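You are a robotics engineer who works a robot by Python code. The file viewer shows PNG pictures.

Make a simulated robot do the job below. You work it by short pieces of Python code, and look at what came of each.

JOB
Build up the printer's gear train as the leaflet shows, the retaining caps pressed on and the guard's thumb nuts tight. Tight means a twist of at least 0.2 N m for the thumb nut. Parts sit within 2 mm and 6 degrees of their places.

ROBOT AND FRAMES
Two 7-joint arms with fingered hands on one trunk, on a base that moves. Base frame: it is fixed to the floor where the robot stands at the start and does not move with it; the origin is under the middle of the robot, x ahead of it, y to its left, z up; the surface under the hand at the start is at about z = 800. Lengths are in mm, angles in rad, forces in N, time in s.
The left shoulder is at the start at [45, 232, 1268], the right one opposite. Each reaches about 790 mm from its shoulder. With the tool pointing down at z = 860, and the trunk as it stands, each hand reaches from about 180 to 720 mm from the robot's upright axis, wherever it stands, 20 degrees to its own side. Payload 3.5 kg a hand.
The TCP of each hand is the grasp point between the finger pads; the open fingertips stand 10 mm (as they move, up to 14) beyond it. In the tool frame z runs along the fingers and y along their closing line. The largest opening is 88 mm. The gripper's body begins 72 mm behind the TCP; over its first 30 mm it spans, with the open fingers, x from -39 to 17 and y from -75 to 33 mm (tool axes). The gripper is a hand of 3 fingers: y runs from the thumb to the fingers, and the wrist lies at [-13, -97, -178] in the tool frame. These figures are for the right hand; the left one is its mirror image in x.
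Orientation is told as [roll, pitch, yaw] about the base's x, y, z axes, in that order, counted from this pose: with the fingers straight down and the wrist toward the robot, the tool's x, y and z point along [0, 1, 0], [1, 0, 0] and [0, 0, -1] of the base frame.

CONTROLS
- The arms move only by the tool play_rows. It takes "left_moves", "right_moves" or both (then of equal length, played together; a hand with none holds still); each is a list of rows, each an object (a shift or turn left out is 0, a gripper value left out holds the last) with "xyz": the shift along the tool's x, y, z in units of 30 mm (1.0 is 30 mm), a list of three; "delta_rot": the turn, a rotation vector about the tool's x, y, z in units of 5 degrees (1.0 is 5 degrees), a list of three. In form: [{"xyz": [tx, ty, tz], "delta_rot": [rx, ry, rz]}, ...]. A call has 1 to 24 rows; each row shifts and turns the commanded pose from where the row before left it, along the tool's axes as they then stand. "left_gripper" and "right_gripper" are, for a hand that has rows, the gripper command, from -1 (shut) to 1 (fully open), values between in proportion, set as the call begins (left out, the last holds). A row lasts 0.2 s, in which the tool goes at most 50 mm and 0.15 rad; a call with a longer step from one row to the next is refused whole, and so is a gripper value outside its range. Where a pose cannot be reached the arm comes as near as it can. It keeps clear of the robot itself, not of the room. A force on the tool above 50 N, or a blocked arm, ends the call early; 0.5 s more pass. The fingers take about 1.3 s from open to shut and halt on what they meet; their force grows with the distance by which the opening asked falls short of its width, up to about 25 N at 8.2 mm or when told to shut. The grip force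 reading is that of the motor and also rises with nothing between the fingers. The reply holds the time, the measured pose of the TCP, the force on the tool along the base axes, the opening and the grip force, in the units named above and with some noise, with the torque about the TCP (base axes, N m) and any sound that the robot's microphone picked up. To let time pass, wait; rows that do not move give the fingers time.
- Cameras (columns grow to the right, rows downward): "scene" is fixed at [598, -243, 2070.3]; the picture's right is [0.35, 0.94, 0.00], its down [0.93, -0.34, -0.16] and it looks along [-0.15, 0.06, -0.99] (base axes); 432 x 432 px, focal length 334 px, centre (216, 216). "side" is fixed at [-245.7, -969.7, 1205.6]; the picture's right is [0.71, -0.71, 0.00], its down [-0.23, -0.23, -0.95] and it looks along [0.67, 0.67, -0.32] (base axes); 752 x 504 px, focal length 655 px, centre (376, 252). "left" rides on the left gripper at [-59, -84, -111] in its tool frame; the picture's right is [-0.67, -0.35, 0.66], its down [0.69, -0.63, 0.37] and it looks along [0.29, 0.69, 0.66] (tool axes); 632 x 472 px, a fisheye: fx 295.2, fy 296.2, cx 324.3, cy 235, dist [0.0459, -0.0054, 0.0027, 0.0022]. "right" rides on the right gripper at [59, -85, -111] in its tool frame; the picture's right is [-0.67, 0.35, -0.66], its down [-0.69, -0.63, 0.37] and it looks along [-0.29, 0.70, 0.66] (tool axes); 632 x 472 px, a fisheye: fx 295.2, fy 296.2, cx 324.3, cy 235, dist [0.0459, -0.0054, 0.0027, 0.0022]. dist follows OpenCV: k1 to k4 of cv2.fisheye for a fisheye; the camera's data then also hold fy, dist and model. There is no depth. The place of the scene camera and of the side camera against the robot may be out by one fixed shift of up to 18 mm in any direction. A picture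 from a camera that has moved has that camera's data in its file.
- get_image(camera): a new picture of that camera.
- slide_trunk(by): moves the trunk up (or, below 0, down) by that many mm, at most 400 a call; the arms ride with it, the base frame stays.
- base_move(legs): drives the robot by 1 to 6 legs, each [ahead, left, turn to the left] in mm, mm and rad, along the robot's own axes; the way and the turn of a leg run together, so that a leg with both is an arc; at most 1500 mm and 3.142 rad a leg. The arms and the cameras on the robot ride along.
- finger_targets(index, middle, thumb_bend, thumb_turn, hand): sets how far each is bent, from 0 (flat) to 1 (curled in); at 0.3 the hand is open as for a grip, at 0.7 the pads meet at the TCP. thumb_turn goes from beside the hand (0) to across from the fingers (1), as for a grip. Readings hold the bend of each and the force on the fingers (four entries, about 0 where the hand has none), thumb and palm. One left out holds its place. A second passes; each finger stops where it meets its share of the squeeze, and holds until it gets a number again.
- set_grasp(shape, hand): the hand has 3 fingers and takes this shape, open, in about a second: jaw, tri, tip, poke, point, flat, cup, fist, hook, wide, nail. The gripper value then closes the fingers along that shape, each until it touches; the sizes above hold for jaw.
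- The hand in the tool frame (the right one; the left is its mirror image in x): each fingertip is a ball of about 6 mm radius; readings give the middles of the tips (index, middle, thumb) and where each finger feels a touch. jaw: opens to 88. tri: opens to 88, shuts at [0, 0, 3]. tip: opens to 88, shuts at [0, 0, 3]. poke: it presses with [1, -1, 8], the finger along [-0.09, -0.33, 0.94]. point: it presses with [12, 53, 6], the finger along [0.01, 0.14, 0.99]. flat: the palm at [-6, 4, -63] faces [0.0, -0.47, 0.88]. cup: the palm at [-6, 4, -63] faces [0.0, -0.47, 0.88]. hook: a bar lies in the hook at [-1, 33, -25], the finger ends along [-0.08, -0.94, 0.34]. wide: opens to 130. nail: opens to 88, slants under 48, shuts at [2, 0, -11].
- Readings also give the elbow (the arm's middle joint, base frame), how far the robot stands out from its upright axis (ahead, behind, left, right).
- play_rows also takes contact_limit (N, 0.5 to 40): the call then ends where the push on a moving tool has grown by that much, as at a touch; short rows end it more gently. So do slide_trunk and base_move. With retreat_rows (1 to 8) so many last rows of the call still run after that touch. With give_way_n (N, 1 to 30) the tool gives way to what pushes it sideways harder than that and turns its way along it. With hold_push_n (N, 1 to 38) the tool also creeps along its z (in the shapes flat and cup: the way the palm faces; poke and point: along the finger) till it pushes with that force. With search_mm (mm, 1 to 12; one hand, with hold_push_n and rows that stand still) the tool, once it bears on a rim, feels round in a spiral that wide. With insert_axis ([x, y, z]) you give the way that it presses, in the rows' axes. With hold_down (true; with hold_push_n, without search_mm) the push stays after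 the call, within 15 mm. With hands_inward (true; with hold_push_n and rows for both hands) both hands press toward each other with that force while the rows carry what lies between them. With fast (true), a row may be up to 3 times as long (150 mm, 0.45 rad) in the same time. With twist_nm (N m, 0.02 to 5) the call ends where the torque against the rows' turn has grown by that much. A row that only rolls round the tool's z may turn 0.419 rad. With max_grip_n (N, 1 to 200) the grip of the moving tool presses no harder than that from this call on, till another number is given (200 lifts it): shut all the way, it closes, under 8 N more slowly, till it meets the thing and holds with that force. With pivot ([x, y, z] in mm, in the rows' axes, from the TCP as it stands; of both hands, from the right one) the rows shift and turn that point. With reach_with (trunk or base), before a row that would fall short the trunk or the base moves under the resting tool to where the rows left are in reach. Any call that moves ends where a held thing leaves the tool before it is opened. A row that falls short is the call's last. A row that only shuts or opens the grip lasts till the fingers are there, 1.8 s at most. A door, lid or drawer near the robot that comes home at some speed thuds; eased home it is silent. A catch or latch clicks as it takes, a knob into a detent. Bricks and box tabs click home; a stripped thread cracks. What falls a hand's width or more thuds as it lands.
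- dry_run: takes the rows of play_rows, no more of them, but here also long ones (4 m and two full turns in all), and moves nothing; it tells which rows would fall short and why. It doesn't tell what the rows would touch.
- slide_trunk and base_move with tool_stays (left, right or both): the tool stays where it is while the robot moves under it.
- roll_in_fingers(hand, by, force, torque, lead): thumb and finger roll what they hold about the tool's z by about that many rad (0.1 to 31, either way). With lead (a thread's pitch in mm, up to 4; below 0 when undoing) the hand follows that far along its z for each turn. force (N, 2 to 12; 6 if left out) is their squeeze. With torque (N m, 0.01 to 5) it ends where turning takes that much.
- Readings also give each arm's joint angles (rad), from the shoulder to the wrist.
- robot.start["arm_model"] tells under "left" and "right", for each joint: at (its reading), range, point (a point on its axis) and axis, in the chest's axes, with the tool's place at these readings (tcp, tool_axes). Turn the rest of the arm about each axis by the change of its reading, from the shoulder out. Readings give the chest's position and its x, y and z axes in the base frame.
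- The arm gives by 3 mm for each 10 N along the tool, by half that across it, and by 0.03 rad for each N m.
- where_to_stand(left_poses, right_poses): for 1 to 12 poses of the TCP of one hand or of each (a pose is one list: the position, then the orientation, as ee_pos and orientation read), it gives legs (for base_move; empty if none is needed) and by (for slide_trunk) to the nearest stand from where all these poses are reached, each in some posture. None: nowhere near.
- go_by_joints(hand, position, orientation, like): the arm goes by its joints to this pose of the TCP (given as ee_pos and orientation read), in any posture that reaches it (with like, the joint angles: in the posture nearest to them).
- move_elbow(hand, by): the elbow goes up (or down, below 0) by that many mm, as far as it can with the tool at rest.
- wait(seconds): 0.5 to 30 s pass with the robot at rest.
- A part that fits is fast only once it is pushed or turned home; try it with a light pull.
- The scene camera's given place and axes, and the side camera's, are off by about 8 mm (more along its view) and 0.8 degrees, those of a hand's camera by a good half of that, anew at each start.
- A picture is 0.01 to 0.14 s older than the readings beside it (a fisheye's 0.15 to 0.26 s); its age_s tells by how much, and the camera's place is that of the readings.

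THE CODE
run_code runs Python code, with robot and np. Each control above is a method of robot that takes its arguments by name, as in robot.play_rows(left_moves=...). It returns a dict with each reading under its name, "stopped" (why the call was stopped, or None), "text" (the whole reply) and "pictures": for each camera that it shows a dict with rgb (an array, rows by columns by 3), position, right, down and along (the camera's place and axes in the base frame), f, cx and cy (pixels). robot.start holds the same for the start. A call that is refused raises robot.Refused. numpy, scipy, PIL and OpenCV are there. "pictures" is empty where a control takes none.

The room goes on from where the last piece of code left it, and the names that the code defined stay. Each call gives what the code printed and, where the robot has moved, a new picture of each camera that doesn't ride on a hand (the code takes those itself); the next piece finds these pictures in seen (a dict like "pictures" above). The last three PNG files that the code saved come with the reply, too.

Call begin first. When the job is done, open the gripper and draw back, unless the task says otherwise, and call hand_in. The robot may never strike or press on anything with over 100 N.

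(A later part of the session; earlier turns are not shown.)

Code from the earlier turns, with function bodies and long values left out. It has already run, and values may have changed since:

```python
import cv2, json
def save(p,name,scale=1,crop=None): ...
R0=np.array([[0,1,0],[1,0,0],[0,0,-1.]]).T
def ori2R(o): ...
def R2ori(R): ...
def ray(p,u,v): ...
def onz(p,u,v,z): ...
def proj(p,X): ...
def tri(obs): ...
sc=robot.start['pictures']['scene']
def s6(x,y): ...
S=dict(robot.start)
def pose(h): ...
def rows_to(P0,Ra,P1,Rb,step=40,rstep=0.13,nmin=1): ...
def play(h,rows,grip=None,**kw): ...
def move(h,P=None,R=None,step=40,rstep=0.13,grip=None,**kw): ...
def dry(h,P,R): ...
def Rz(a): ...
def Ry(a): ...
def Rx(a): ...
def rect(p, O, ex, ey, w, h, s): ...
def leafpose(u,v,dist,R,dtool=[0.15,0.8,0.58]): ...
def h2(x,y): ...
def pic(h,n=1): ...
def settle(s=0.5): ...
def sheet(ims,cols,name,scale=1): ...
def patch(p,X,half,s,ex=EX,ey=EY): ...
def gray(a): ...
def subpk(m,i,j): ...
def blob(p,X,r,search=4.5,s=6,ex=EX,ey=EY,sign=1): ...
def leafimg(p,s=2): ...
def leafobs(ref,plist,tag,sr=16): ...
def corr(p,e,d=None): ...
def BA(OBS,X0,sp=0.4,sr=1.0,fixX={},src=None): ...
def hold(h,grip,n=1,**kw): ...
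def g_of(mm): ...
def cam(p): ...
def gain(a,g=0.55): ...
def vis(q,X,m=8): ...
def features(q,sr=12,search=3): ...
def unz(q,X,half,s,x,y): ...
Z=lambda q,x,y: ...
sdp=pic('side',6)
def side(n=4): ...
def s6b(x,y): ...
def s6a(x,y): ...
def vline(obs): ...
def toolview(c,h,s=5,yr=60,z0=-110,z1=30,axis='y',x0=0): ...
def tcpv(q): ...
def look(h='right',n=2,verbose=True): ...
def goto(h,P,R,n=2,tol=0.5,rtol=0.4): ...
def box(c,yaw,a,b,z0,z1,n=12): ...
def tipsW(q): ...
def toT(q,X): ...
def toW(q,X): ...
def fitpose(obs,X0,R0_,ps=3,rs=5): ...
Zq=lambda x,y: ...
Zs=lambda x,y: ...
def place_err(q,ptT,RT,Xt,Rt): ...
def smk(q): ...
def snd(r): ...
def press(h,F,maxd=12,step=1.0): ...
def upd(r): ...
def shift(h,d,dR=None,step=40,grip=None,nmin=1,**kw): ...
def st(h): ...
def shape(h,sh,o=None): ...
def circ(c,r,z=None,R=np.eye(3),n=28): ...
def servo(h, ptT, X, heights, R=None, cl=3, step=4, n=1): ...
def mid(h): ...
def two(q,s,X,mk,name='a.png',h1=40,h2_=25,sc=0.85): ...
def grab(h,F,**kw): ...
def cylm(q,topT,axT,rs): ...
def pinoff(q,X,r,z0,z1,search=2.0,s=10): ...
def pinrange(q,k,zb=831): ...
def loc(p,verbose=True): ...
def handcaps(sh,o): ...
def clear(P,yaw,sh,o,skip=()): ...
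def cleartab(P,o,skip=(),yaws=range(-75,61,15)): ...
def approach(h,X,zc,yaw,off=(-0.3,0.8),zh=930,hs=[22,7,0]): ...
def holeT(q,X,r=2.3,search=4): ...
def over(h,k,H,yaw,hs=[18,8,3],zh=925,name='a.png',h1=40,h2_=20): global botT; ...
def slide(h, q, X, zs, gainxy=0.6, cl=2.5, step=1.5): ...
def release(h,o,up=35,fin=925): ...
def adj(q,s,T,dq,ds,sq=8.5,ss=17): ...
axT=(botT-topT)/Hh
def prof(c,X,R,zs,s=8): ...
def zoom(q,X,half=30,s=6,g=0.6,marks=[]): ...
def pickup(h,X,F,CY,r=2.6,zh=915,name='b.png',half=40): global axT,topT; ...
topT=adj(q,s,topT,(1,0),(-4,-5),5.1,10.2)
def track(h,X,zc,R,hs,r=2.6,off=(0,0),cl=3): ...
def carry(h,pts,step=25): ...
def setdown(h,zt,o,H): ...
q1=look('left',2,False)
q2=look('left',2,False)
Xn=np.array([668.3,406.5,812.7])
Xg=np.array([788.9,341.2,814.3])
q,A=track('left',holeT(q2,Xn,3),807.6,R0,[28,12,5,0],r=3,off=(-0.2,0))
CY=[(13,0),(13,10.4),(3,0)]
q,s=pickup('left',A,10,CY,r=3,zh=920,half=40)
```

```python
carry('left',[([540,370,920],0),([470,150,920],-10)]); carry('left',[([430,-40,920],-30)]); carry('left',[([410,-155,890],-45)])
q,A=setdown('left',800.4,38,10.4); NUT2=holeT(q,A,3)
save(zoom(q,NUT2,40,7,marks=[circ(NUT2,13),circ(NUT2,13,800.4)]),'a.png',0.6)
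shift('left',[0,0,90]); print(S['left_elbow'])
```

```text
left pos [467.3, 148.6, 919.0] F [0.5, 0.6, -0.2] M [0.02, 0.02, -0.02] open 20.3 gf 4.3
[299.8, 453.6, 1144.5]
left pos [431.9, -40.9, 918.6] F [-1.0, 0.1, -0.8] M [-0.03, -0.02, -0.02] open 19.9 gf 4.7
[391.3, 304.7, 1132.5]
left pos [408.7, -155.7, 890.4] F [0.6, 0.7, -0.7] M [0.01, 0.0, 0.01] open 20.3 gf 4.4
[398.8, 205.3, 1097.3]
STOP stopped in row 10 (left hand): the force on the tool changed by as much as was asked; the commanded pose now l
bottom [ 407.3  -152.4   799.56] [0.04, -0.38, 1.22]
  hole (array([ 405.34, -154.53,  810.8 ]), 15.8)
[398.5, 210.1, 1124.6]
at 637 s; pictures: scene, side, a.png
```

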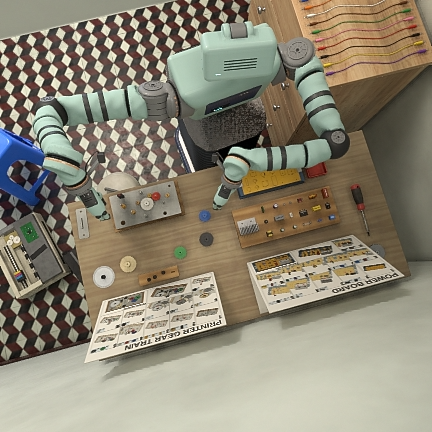

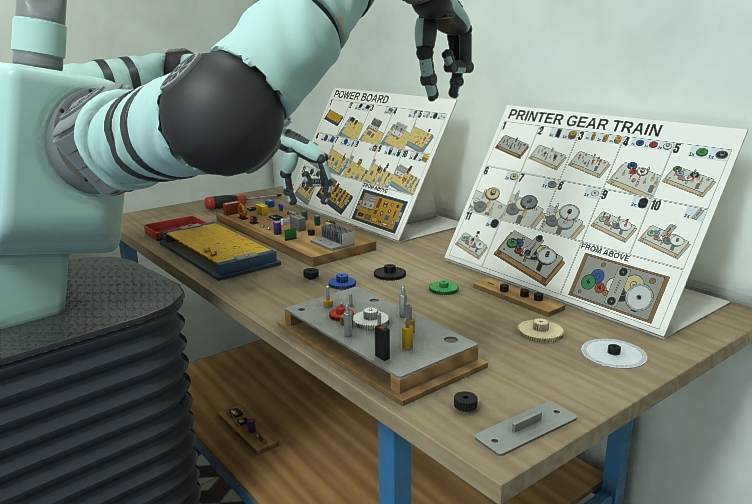

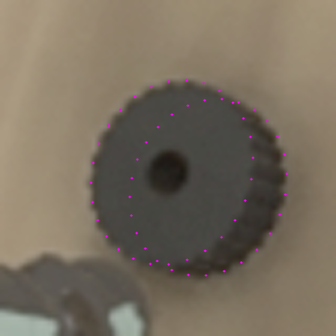

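```python
carry('left',[([430,-40,980],-30),([470,150,980],-10),([600,380,980],-10)],step=35)
hold('left',g_of(21),3)
for i in range(2):
    r=upd(robot.slide_trunk(by=-50,tool_stays='left')); print(r['stopped'],S['left_ee_pos'],S['left_elbow'],S['right_ee_pos'],S['right_elbow'],S['chest position'],S['trunk travel left (down, up)'])
    if r['stopped']: break
for yaw,pit in ((0,0),(-10,0),(-20,0),(0,-5)):
  for z in (816,900):
    print(yaw,pit,z,dry('left',[790,340,z],Rz(yaw)@Ry(pit)@R0).split('\n')[0][-270:])
```

```text
left pos [599.3, 382.1, 980.3] F [-0.3, 0.3, 0.2] M [-0.01, -0.02, 0.0] open 39.2 gf 0.1
[228.6, 500.5, 1148.7]
None [598.1, 381.0, 980.7] [236.1, 503.7, 1108.2] [348.3, -480.6, 1083.0] [33.6, -535.5, 1070.7] [61.7, 0.9, 1027.3] [-116.0, 339.0]
the arm was blocked (no touch is felt); the commanded pose is now the measured one [598.1, 380.9, 981.0] [250.2, 501.6, 1059.4] [350.5, -480.6, 1034.4] [33.4, -526.1, 1026.4] [88.2, -0.1, 972.6] [-69.0, 386.0]
0 0 816 every row is in reach
0 0 900 every row is in reach
-10 0 816 every row is in reach
-10 0 900 every row is in reach
-20 0 816 every row is in reach
-20 0 900 every row is in reach
0 -5 816 every row is in reach
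0 -5 900 every row is in reach
at 647 s; pictures: scene, side
```

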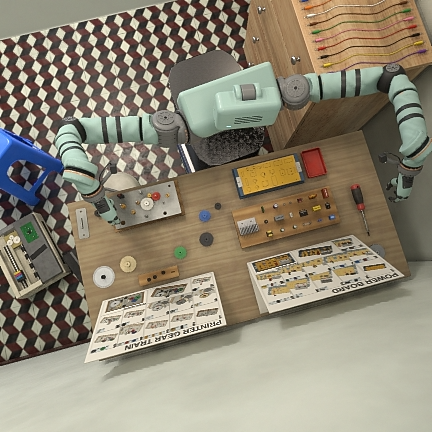

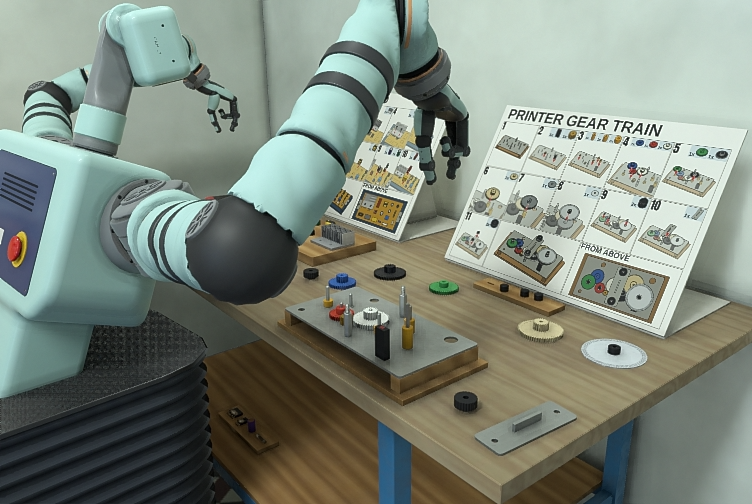

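```python
print(S['left_joint angles'],S['right_joint angles'],S['chest axes'],S['robot x, y, heading'])
R=Rz(45)@R0
t=dry('right',[300,-440,1034],R).split('\n')[0]; print(t)
move('right',[300,-440,1034],R); q=look('right',2); print(S['right_elbow']); save(gain(q['rgb'],0.55),'a.png',3,(0,0,330,330))
save(robot.get_image(camera='scene')['pictures']['scene'],'b.png',4,(140,20,432,200))
```

```text
[1.857, 1.728, -1.04, 1.665, 2.142, -1.525, 0.733] [-0.869, 1.412, 1.981, 1.941, 2.541, -1.962, 0.85] [[0.9244, 0.0001, -0.3813], [0.0, 1.0, 0.0003], [0.3813, -0.0003, 0.9244]] [0.5, 1.3, -0.004]
right hand would fall short: row 5, 6, 7 (row 5: joint 5 at its end (1 is at the shoulder); short by 6.0 mm and 0.052 rad; another posture of the arm reaches the last pose; with reach_with the robot looks for a place from which the rows are in reach)
loc n 11 ['green'] pins [] [] d [ 0.21  0.05  0.17  0.   -0.51  0.22]
  tcp vis [ 320.66 -455.97 1033.37] [-0.07  0.23 28.31] read [ 320.2 -456.  1033. ]
[19.3, -521.6, 1028.8]
at 649 s; pictures: scene, side, a.png, b.png
```

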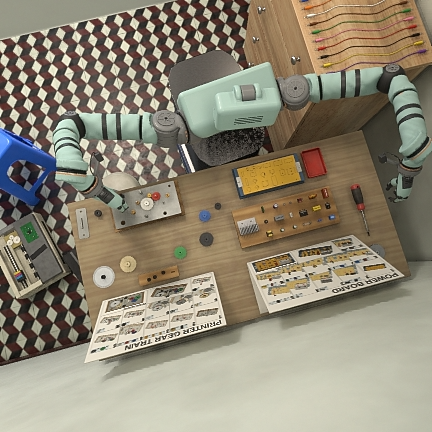

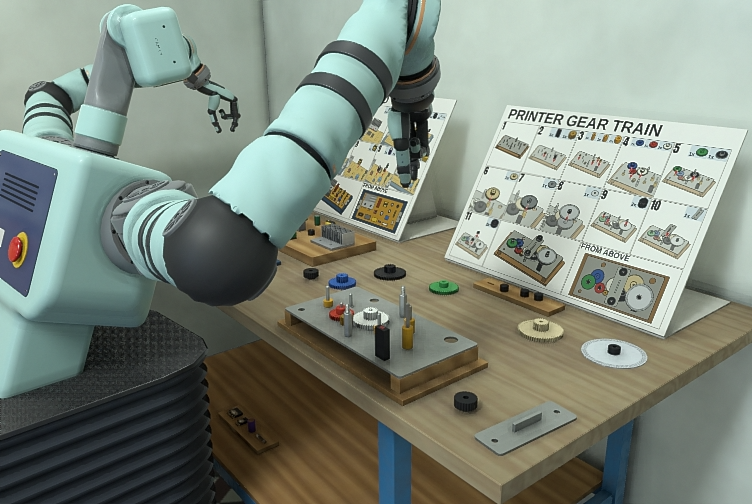

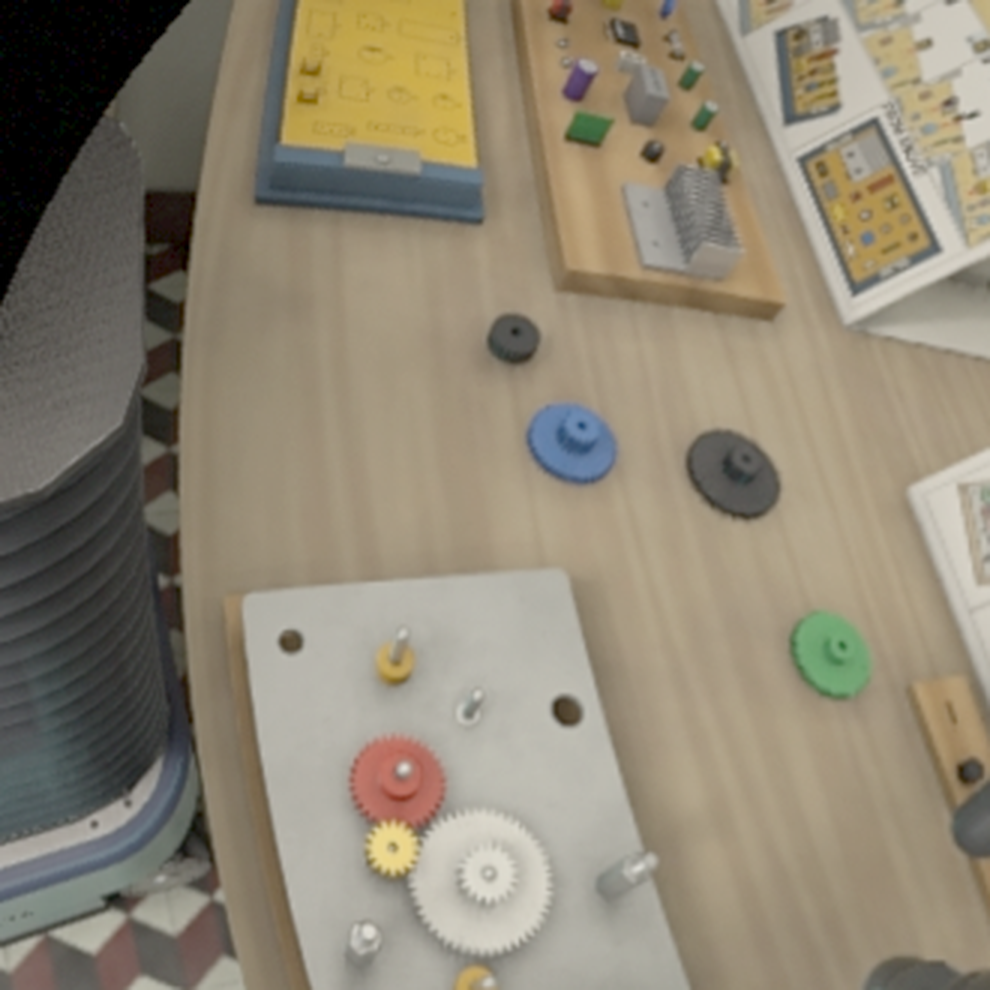

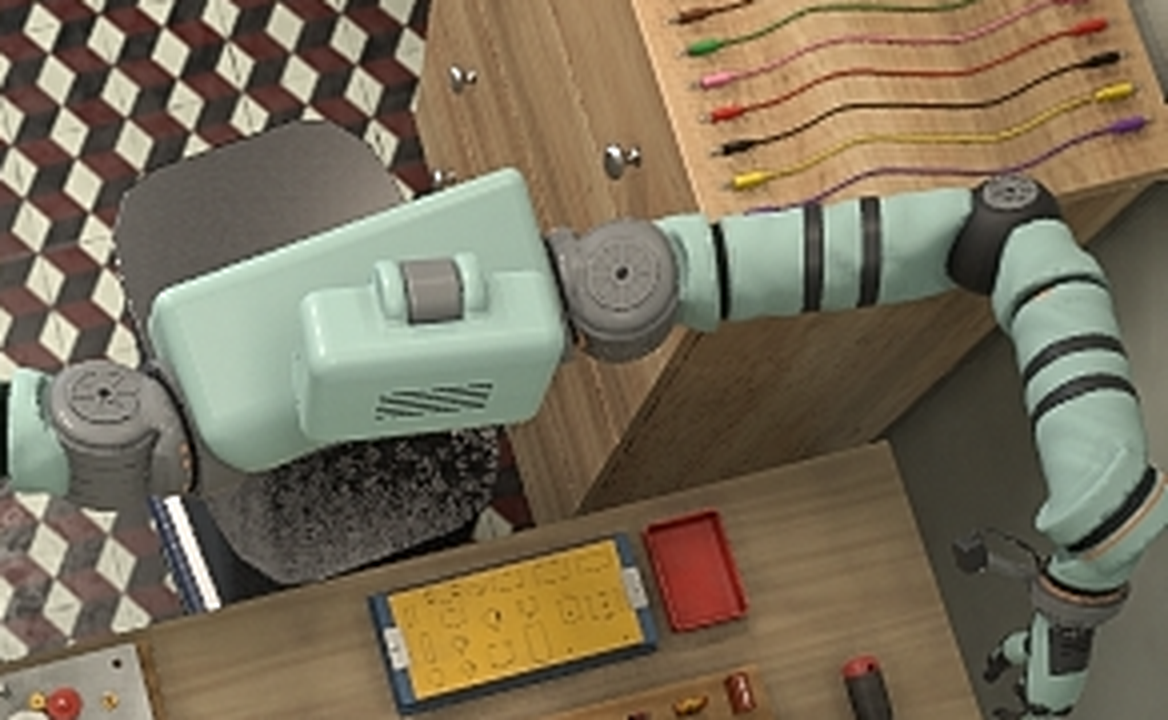

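```python
move('right',[340,-475,1034],R0)
carry('left',[([720,365,930],-10)]); q1=look('left',2,False)
carry('left',[([785,345,885],-10)],step=15); q2=look('left',2,False)
o=[(c,*blob(c,Xg,2.6,search=6)[0]) for c in (q1,q2)]; print(tri(o))
A=holeT(q2,Xg,2.6,6)
save(zoom(q2,A,70,6,marks=[circ(A,7.3),circ(A,33,806.2),circ(A,7.3,806.2)]),'a.png',0.7); save(q2,'b.png',1.3)
```

```text
left pos [718.9, 366.3, 930.7] F [-0.2, 0.1, 0.5] M [-0.02, 0.02, -0.03] open 21.8 gf 0.0
[353.4, 447.0, 1026.6]
left pos [785.5, 344.9, 884.2] F [-0.3, 0.1, -0.1] M [0.0, 0.01, 0.0] open 21.8 gf 0.0
[407.8, 384.8, 1006.4]
(array([785.71, 340.21, 814.71]), [array([ 0.4, -0.1]), array([-0.6,  0.1])])
  hole (array([785.63, 339.97, 814.3 ]), 54.8)
at 656 s; pictures: scene, side, a.png, b.png
```

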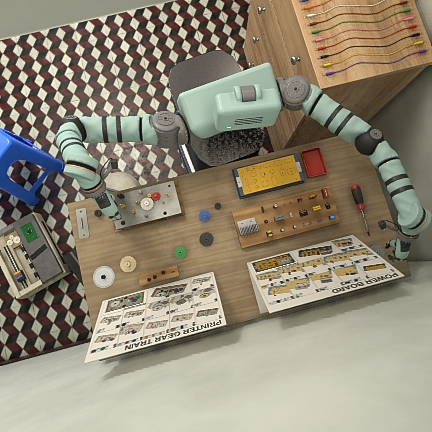

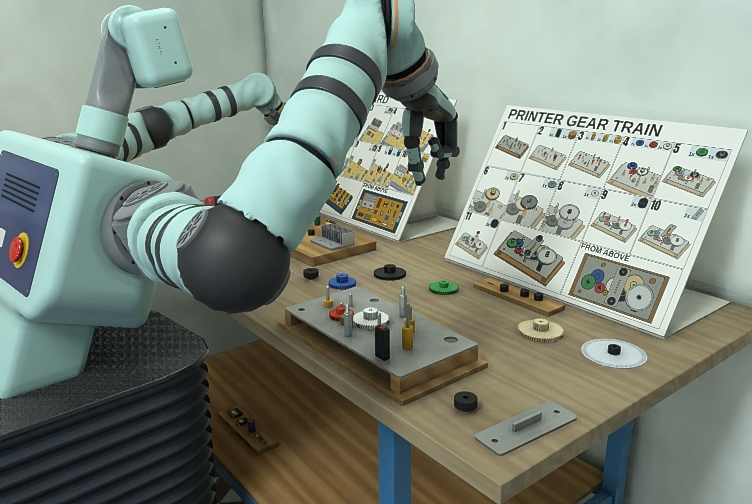

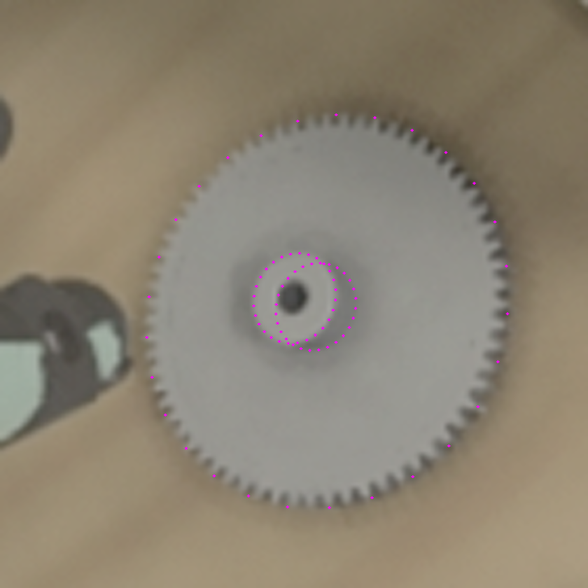

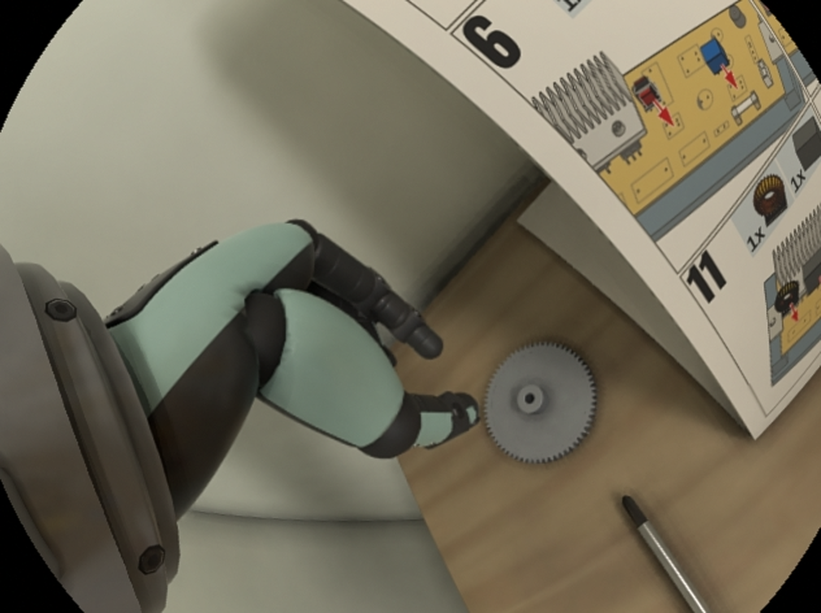

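```python
q,A=track('left',A,813.7,Rz(-10)@R0,[45,24,11,4,0],off=(-0.4,0))
grab('left',3); q=look('left',2,False); print(tipsW(q)[:,2],S['left_elbow'])
save(zoom(q,A,50,7,marks=[circ(A,7.3),circ(A,33,806.2),tipsW(q)]),'a.png',0.7)
```

```text
hole (array([785.66, 339.82, 814.3 ]), 53.5)
  at [ 0.22 -0.1  44.79] [0.11, -0.26, 0.15]
  hole (array([785.01, 340.61, 814.3 ]), 52.9)
  at [-0.92  0.31 23.5 ] [0.2, 0.1, 0.2]
  hole (array([785.33, 340.59, 814.3 ]), 42.5)
  at [ 0.34 -0.52 11.57] [-0.01, -0.38, 0.38]
  hole (array([786.49, 340.06, 814.3 ]), 36.2)
  at [-2.21  0.64  3.98] [-0.17, 0.16, -0.05]
  hole (array([784.86, 340.19, 814.3 ]), 29.8)
  at [ 1.85 -1.21 -0.91] [-0.14, -0.45, -0.04]
  hole (array([784.49, 339.49, 814.3 ]), 28.6)
in tool [-0.29 -2.27  1.12] tips z [812.12 855.49 813.44]
grip 6.9 [[-1.9, 11.4, 4.3], [7.5, -3.2, -44.3], [-0.8, -12.3, 3.2]] [3.3, 0.0, 0.0, 0.0, 3.4, 0.0] [[0.3, 7.2, 4.0], None, [0.1, -6.6, 3.0]] [0.13, 0.24, 0.59]
[811.51 860.   812.48] [404.0, 400.3, 974.0]
at 668 s; pictures: scene, side, a.png
```

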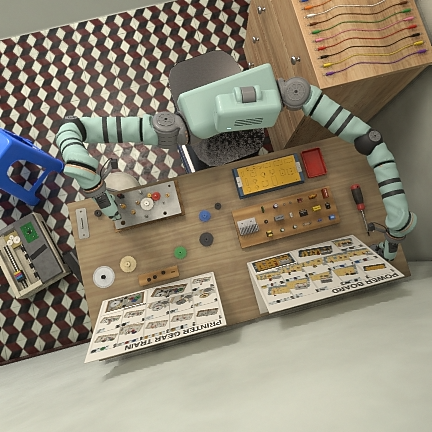

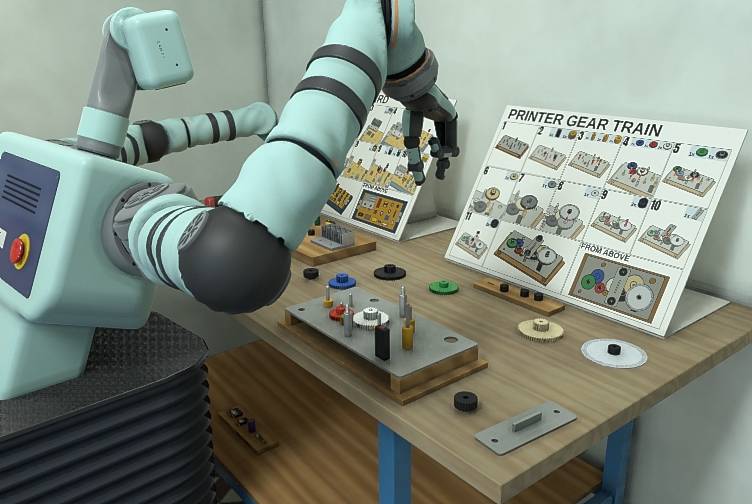

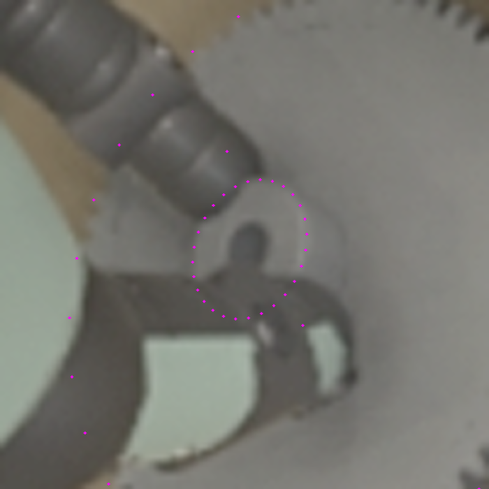

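```python
CY=[(7.3,0),(33,13.8),(33,8.1),(2.65,0)]
q,s=pickup('left',A,9,CY,zh=890,half=70)
print(S['left_finger forces'],S['left_touch'],S['left_fingertips'])
```

```text
grip 8.8 [[0.1, 9.9, 2.8], [7.7, -1.6, -49.1], [0.6, -11.4, 3.5]] [9.0, 0.1, 0.0, 0.1, 9.0, 0.0] [[-0.4, 6.6, 3.0], None, [-0.6, -7.0, 2.6]] [-0.32, 0.07, -0.14]
  hole (array([784.31, 338.61, 814.31]), 15.1)
prior [-0.3  -0.75  1.12] topT [-1.2  -2.29  1.12]
test lift 0.0 [0.0, 0.0, 0.0, 0.1, 0.1, 0.1] [[-0.2, 6.6, 3.0], None, [-0.1, -7.2, 2.7]]
  hole None
drift [0. 0. 0.] 0.0
Traceback (most recent call last):
  File "code78", line 3, in <module>
    q,s=pickup('left',A,9,CY,zh=890,half=70)
        ~~~~~~^^^^^^^^^^^^^^^^^^^^^^^^^^^^^^
  File "code61", line 14, in pickup
    assert ok,'grip changed'
           ^^
AssertionError: grip changed
at 672 s; pictures: scene, side, b.png
```

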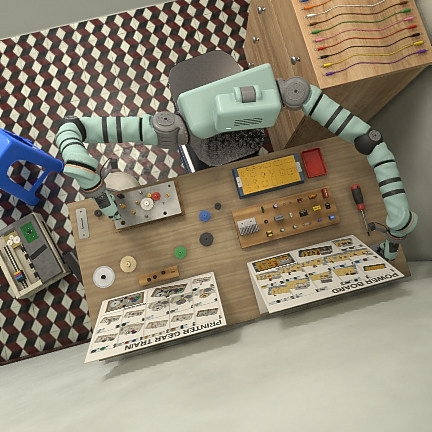

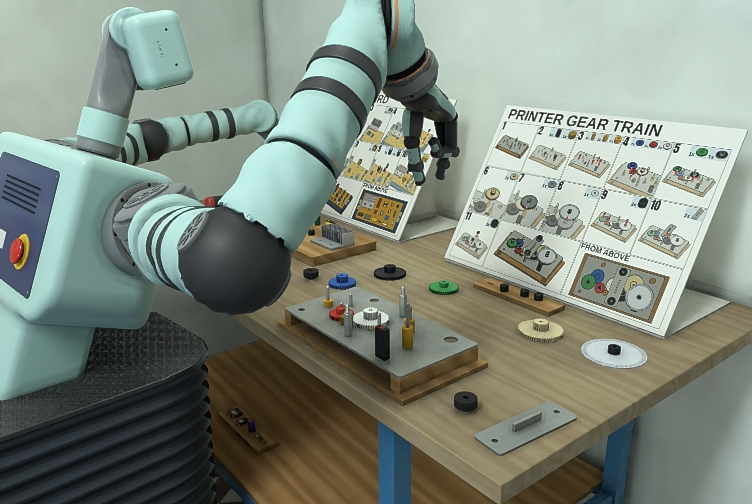

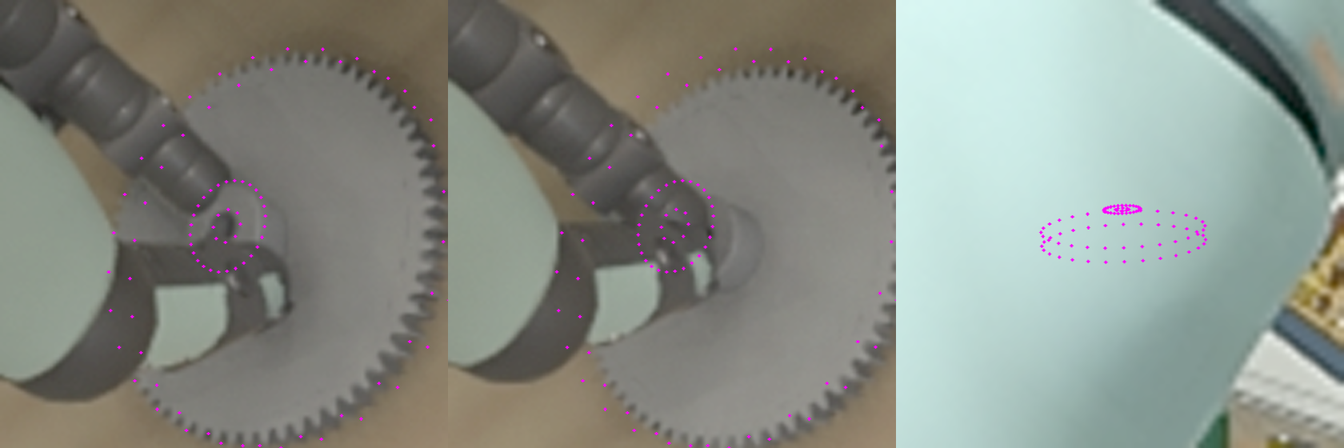

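```python
def upd(r):
    for h in('left','right'):
        if h+'_ee_pos' in r: S[h+'_touch']=None
    for k,v in r.items():
        if k!='pictures': S[k]=v
    for l in r['text'].split('\n'):
        if l.startswith('heard'): print('   >>',l,'at',r.get('time'))
    return r
shift('left',[0,0,14],step=5); hold('left',g_of(21),3); settle()
q,A=track('left',A,814.5,Rz(-10)@R0,[10,5,1],off=(-0.4,-0.5))
def touchdown(h,F=2.0,maxd=6,step=0.7):
    for i in range(int(maxd/step)):
        shift(h,[0,0,-step]); settle(); f=S[h+'_mean force']; print('   z',S[h+'_ee_pos'],f,S[h+'_finger forces'],S[h+'_touch'])
        if f[2]>F: return True
    return False
touchdown('left',1.5)
q=look('left',2,False); print(toT(q,holeT(q,A,2.6)),S['left_fingertips'])
save(zoom(q,A,50,7,marks=[circ(A,7.3),circ(A,33,806.2),tipsW(q)]),'a.png',0.7)
```

```text
STOP stopped in row 1 (left hand): the held thing left the tool; the commanded pose is now the measured one
  hole (array([785.2 , 339.82, 814.3 ]), 29.1)
  at [-0.06 -2.08  9.22] [0.01, 0.36, 0.01]
  hole (array([785.25, 338.33, 814.3 ]), 35.8)
  at [0.1  0.23 5.65] [-0.32, -0.07, 0.1]
  hole (array([785.34, 338.84, 814.3 ]), 31.5)
  at [ 0.44 -0.51  2.66] [-0.12, -0.11, 0.2]
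  hole (array([786.37, 339.16, 814.3 ]), 31.1)
in tool [ 0.53 -0.08  5.76] tips z [816.36 859.62 817.96]
   z [785.7, 337.8, 819.8] [0.17, 0.38, -0.36] [0.1, 0.0, 0.0, 0.0, 0.1, 0.0] None
   z [785.4, 339.5, 817.9] [0.17, 0.03, -0.35] [0.0, 0.1, 0.0, 0.1, 0.1, 0.0] None
   z [785.5, 339.5, 818.0] [0.14, -0.01, -0.08] [0.0, 0.0, 0.1, 0.0, 0.1, 0.0] None
   z [785.2, 339.4, 816.3] [-0.65, -0.41, 0.68] [0.0, 0.0, 0.0, 0.0, 0.6, 0.0] [None, None, [-2.7, -20.5, 10.1]]
   z [785.3, 339.4, 816.3] [-0.08, 0.16, 1.14] [0.1, 0.0, 0.1, 0.1, 0.7, 0.0] [None, None, [-2.9, -19.9, 9.4]]
   z [784.0, 339.7, 814.7] [0.26, 0.28, 2.1] [2.0, 0.0, 0.0, 0.1, 2.6, 0.1] [[-0.9, 8.4, 3.1], None, [-0.9, -8.5, 3.1]]
  hole (array([783.14, 338.92, 814.3 ]), 22.1)
[-0.29 -0.97  1.33] [[-0.9, 12.9, 2.7], [6.5, -3.1, -46.5], [0.1, -13.0, 2.0]]
at 685 s; pictures: scene, side, a.png
```

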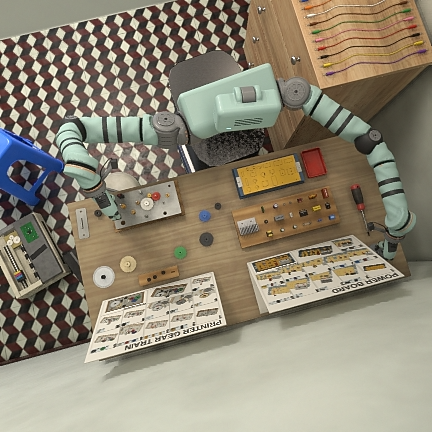

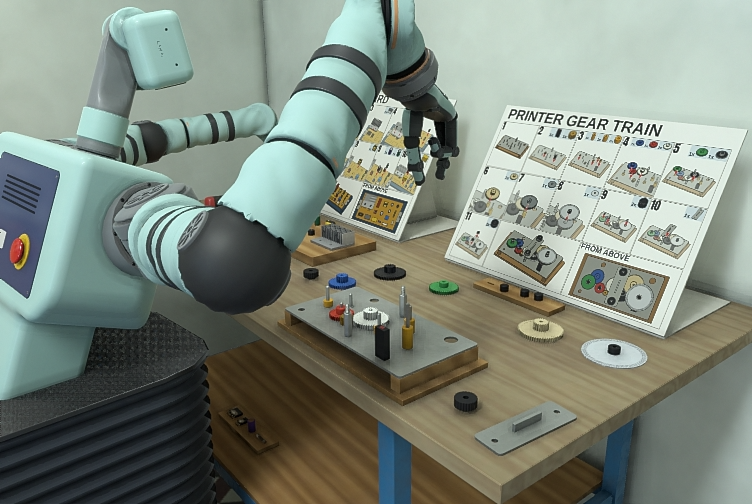

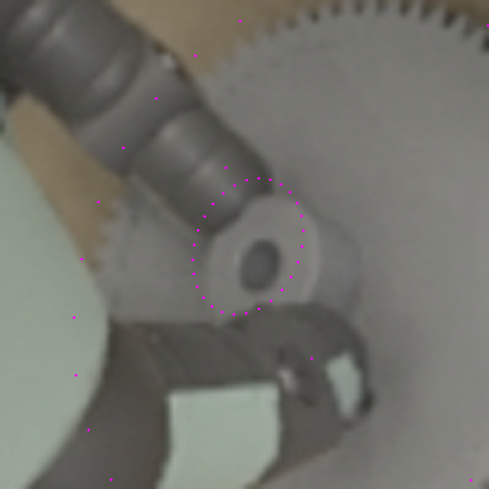

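```python
r=hold('left',-1,3,max_grip_n=5,hold_push_n=3); settle(); print(S['left_ee_pos'],S['left_fingertips'],S['left_finger forces'],S['left_touch'],S['left_mean force'])
def lifttest(h,X,CY,r=2.6,zh=890,half=70,name='b.png'):
    global topT,axT
    q=look(h,2,False); T0=toT(q,X); m=mid(h); T0[1]=m[1]
    H=holeT(q,toW(q,T0),r,2.5); topT=toT(q,H); axT=q['Rv'].T@np.array([0,0,-1.]); print('prior',T0,'topT',topT)
    i1=zoom(q,H,half,560//(2*half),marks=cylm(q,topT,axT,CY))
    rr=shift(h,[0,0,7],step=3.5); settle(2.0); print('test lift',S[h+'_opening'],S[h+'_fingertips'],S[h+'_finger forces'],S.get(h+'_touch'))
    ok=not rr['stopped'] and S[h+'_finger forces'][0]>2
    q=look(h,2,False); H=toW(q,topT); print('drift',holeT(q,H,r,2.5)-H, S[h+'_opening'])
    sheet([i1,zoom(q,H,half,560//(2*half),marks=cylm(q,topT,axT,CY))],2,name)
    return ok
lifttest('left',A,CY)
```

```text
[784.2, 338.9, 815.8] [[0.1, 11.2, 3.3], [7.2, -2.5, -47.8], [0.2, -12.5, 1.5]] [6.4, 0.0, 0.0, 0.0, 4.5, 0.0] [[-0.9, 9.1, 6.0], None, [0.1, -6.7, 2.4]] [-0.57, 0.22, 3.4]
  hole (array([783.16, 338.63, 814.28]), 18.8)
prior [ 0.88 -0.65  1.26] topT [-0.22 -1.27  1.26]
test lift 13.9 [[0.1, 11.2, 3.3], [7.2, -2.5, -47.8], [-0.2, -11.2, 2.2]] [4.3, 0.0, 0.1, 0.0, 4.3, 0.0] [[0.1, 7.5, 3.6], None, [0.4, -7.7, 1.9]]
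  hole (array([784.02, 339.19, 819.75]), 16.5)
drift [-0.03 -0.45  0.  ] 13.3
at 690 s; pictures: scene, side, b.png
```

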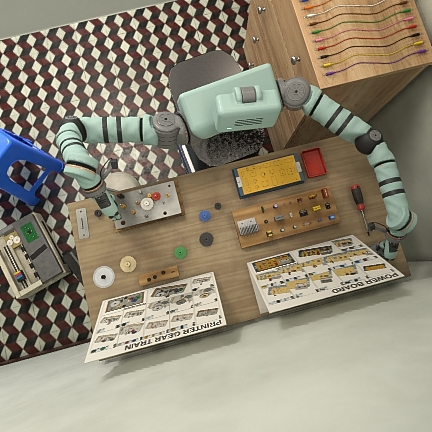

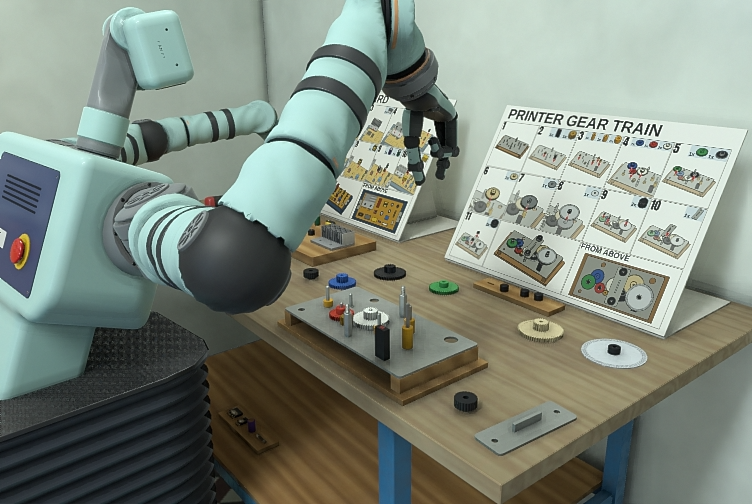

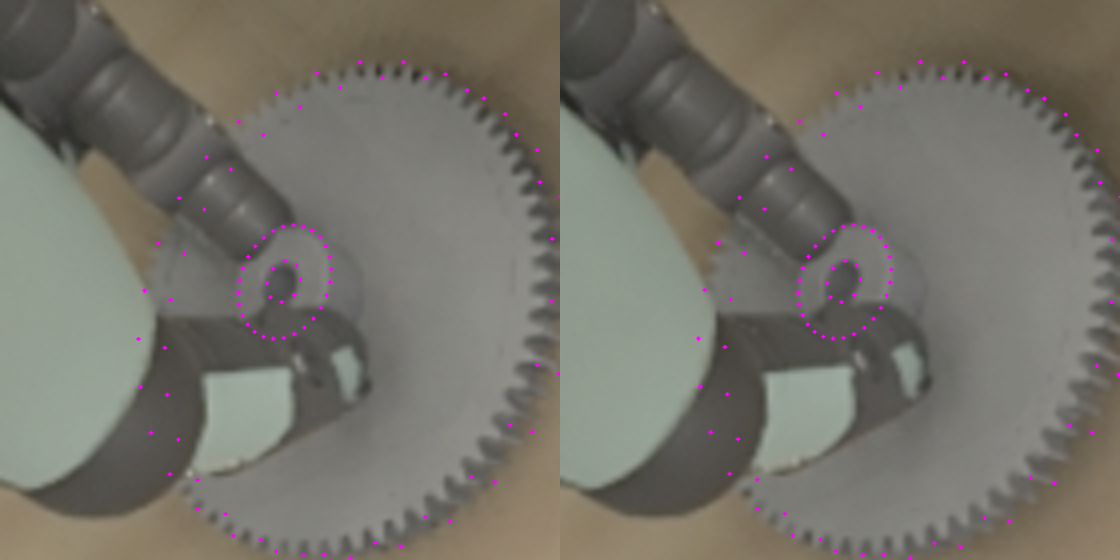

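```python
settle(6); q=look('left',2,False); H=toW(q,topT); dr=holeT(q,H,2.6,2.5)-H; print(dr,S['left_fingertips'],S['left_finger forces'])
assert np.linalg.norm(dr)<1.2 and S['left_finger forces'][0]>2
shift('left',[0,0,24],step=8)
carry('left',[([740,385,865],-10),([580,400,880],-10)],step=12)
r=upd(robot.slide_trunk(by=110,tool_stays='left')); print(r['stopped'],S['left_ee_pos'],S['left_elbow'],S['right_ee_pos'],S['chest position'])
q=look('left',2,False); H=toW(q,topT); dr=holeT(q,H,2.6,2.5)-H; print(dr,S['left_fingertips'],S['left_finger forces'])
save(zoom(q,H,70,4,marks=cylm(q,topT,axT,CY)),'a.png')
```

```text
hole (array([783.52, 339.19, 819.69]), 18.3)
[-0.53 -0.45  0.  ] [[0.1, 11.2, 3.3], [7.2, -2.5, -47.8], [-0.2, -12.4, 2.7]] [3.6, 0.0, 0.0, 0.0, 3.7, 0.0]
STOP stopped in row 7 (left hand): the arm was blocked (upper arm on something outside); the commanded pose is now the measured one
Traceback (most recent call last):
  File "code81", line 5, in <module>
    carry('left',[([740,385,865],-10),([580,400,880],-10)],step=12)
    ~~~~~^^^^^^^^^^^^^^^^^^^^^^^^^^^^^^^^^^^^^^^^^^^^^^^^^^^^^^^^^^
  File "code67", line 8, in carry
    r=move(h,P,Rz(yaw)@R0,step=step,rstep=0.08); assert not r['stopped']
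                                                        ^^^^^^^^^^^^^^^^
AssertionError
at 701 s; pictures: scene, side
```

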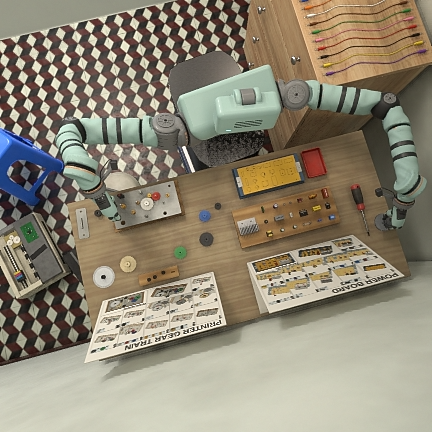

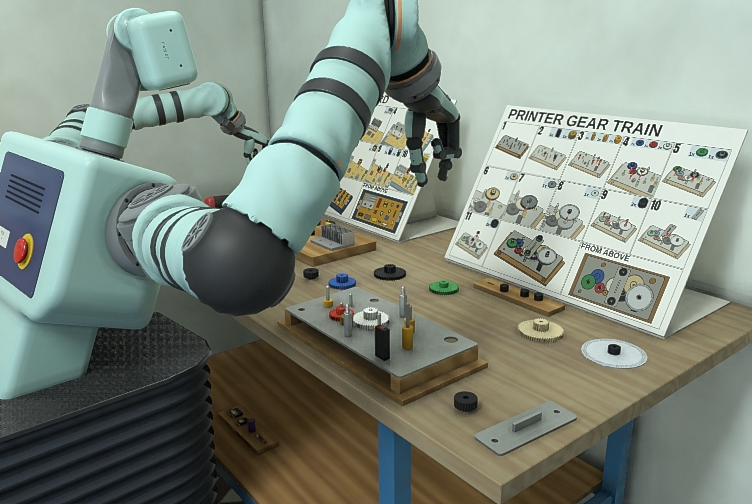

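```python
print(S['left_ee_pos'],S['left_elbow'],S['left_finger forces'],S['chest position'],S['robot x, y, heading'],S['left_wrist_force'])
r=shift('left',[40,-5,0],step=10); settle(); print(S['left_ee_pos'],S['left_elbow'],S['chest position'])
r=upd(robot.slide_trunk(by=110,tool_stays='left')); print(r['stopped'],S['left_ee_pos'],S['left_elbow'],S['right_ee_pos'],S['chest position'],S['robot x, y, heading'])
q=look('left',2,False); H=toW(q,topT); dr=holeT(q,H,2.6,2.5)-H; print(dr,S['left_fingertips'],S['left_finger forces'])
save(zoom(q,H,70,4,marks=cylm(q,topT,axT,CY)),'a.png')
sc2=robot.get_image(camera='scene')['pictures']['scene']
sheet([cv2.resize(c['rgb'][0:170,260:432],None,fx=4,fy=4,interpolation=cv2.INTER_CUBIC) for c in (sc,sc2)],2,'b.png')
```

```text
[688.7, 386.9, 868.8] [308.9, 484.8, 1010.2] [3.6, 0.1, 0.0, 0.0, 3.7, 0.0] [93.5, -2.5, 967.1] [0.7, 1.2, -0.004] [-0.6, 0.4, -0.4]
[726.1, 384.7, 869.5] [352.3, 457.4, 1002.5] [91.0, -0.6, 968.8]
None [727.0, 383.8, 867.8] [344.2, 400.1, 1068.3] [339.7, -472.2, 1145.1] [35.7, -1.2, 1094.2] [0.5, 1.3, -0.004]
  hole (array([725.32, 383.35, 866.49]), 20.3)
[-0.53 -0.43  0.  ] [[-2.0, 10.9, 2.9], [7.2, -2.5, -47.8], [-0.2, -12.4, 2.7]] [3.6, 0.0, 0.0, 0.1, 3.6, 0.0]
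at 705 s; pictures: scene, side, a.png, b.png
```

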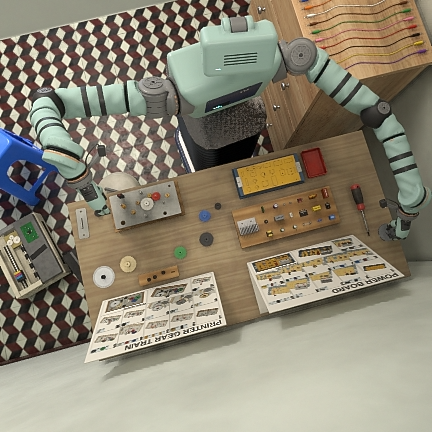

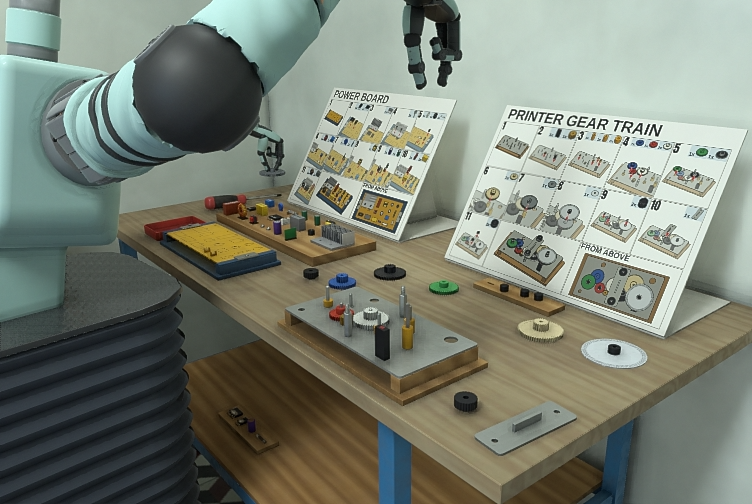

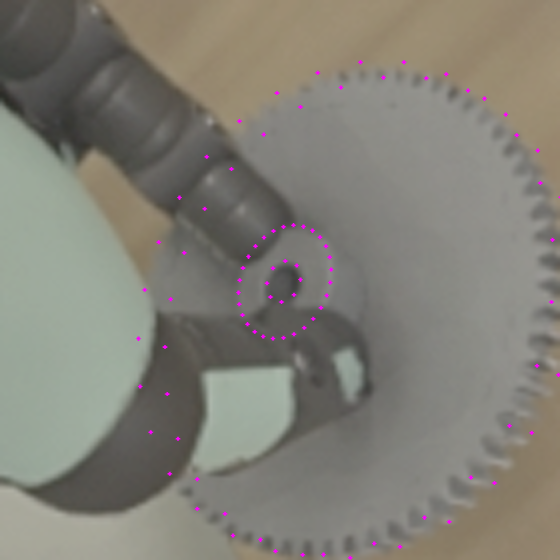

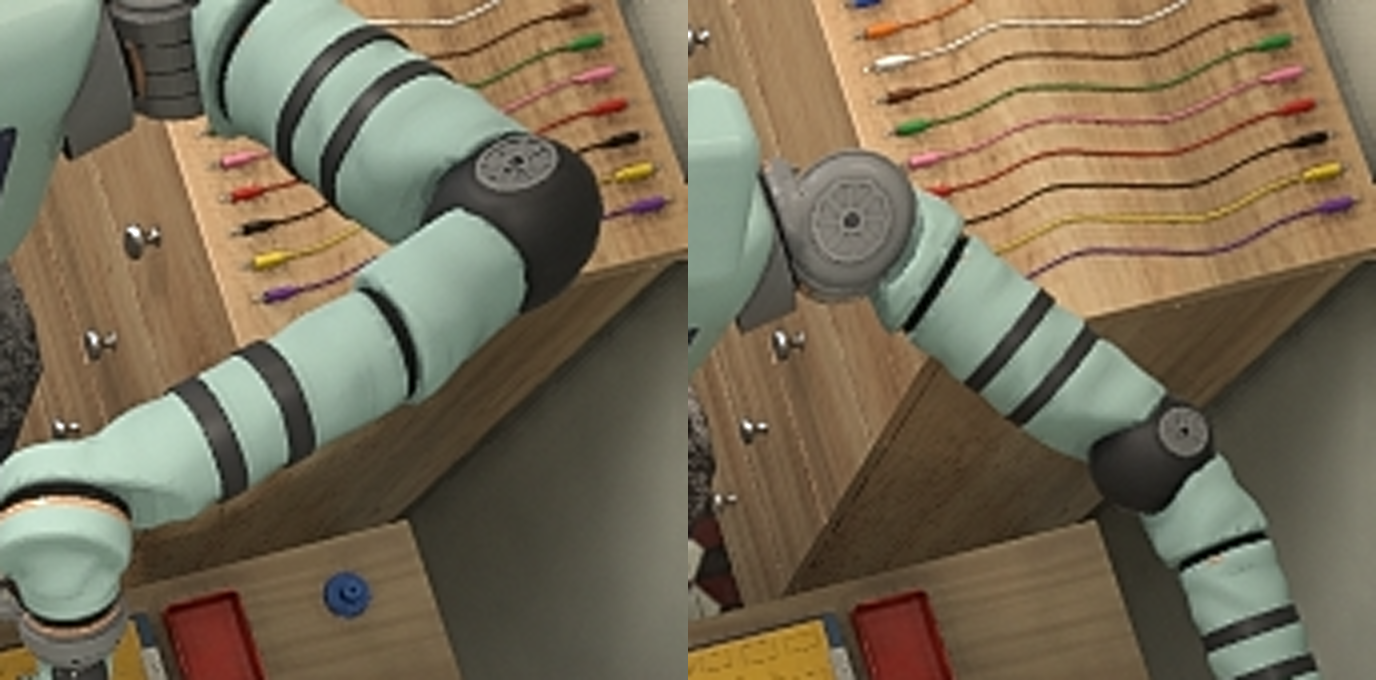

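```python
carry('left',[([690,375,895],-10)],step=12)
r=upd(robot.slide_trunk(by=50,tool_stays='left')); print(r['stopped'],S['left_ee_pos'],S['left_elbow'])
carry('left',[([600,350,900],-10)],step=12)
r=upd(robot.slide_trunk(by=90,tool_stays='left')); print(r['stopped'],S['left_ee_pos'],S['left_elbow'],S['right_ee_pos'],S['chest position'],S['trunk travel left (down, up)'])
assert not r['stopped'] and S['left_finger forces'][0]>2
carry('left',[([420,200,895],-10),([400,-40,895],-30)],step=15)
q=look('left',2,False); H=toW(q,topT); dr=holeT(q,H,2.6,2.5)-H; print(dr,S['left_fingertips'],S['left_finger forces'])
print(dry('left',[350,-210,816],Rz(-55)@R0).split('\n')[0])
```

```text
left pos [688.5, 376.2, 894.8] F [0.6, -0.9, 0.1] M [0.04, 0.01, -0.01] open 13.1 gf 4.9
[310.0, 450.9, 1088.5]
None [689.2, 376.1, 893.4] [310.9, 424.6, 1115.8]
left pos [599.6, 350.2, 900.5] F [0.7, 0.6, 0.0] M [0.01, 0.01, 0.0] open 11.8 gf 5.0
[245.7, 484.2, 1147.9]
None [599.5, 349.8, 898.6] [248.9, 451.4, 1183.9] [339.3, -473.0, 1284.3] [-11.1, -0.2, 1237.3] [-316.0, 138.0]
STOP stopped in row 16 (left hand): the held thing left the tool; the commanded pose is now the measured one
Traceback (most recent call last):
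  File "code83", line 7, in <module>
    carry('left',[([420,200,895],-10),([400,-40,895],-30)],step=15)
    ~~~~~^^^^^^^^^^^^^^^^^^^^^^^^^^^^^^^^^^^^^^^^^^^^^^^^^^^^^^^^^^
  File "code67", line 8, in carry
    r=move(h,P,Rz(yaw)@R0,step=step,rstep=0.08); assert not r['stopped']
                                                        ^^^^^^^^^^^^^^^^
AssertionError
at 717 s; pictures: scene, side
```

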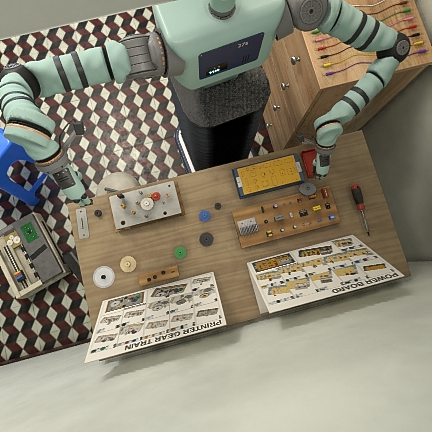

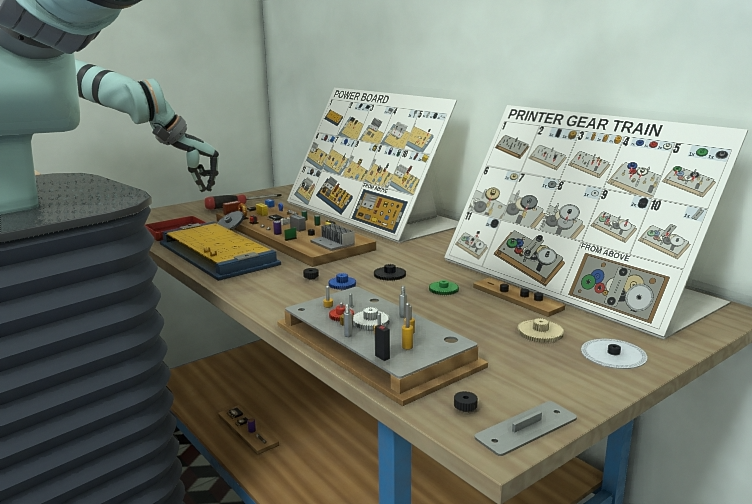

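```python
print(S['left_ee_pos'],S['left_fingertips'])
shift('left',[0,0,30]); hold('left',g_of(60),3)
move('left',[430,230,940],Rz(-10)@R0); q1=look('left',3,False); save(q1,'a.png',2)
move('left',[400,290,920],Rz(-10)@R0); q2=look('left',3,False); save(q2,'b.png',2)
s=side(4); sheet([cv2.resize(c['rgb'][180:270,190:310],None,fx=7,fy=7,interpolation=cv2.INTER_CUBIC) for c in (sdp,s)],2,'c.png')
```

```text
[430.8, 207.7, 896.8] [[-0.9, 6.2, 3.8], [6.6, -4.2, -39.8], [-0.1, -6.3, 2.2]]
at 722 s; pictures: scene, side, a.png, b.png, c.png
```

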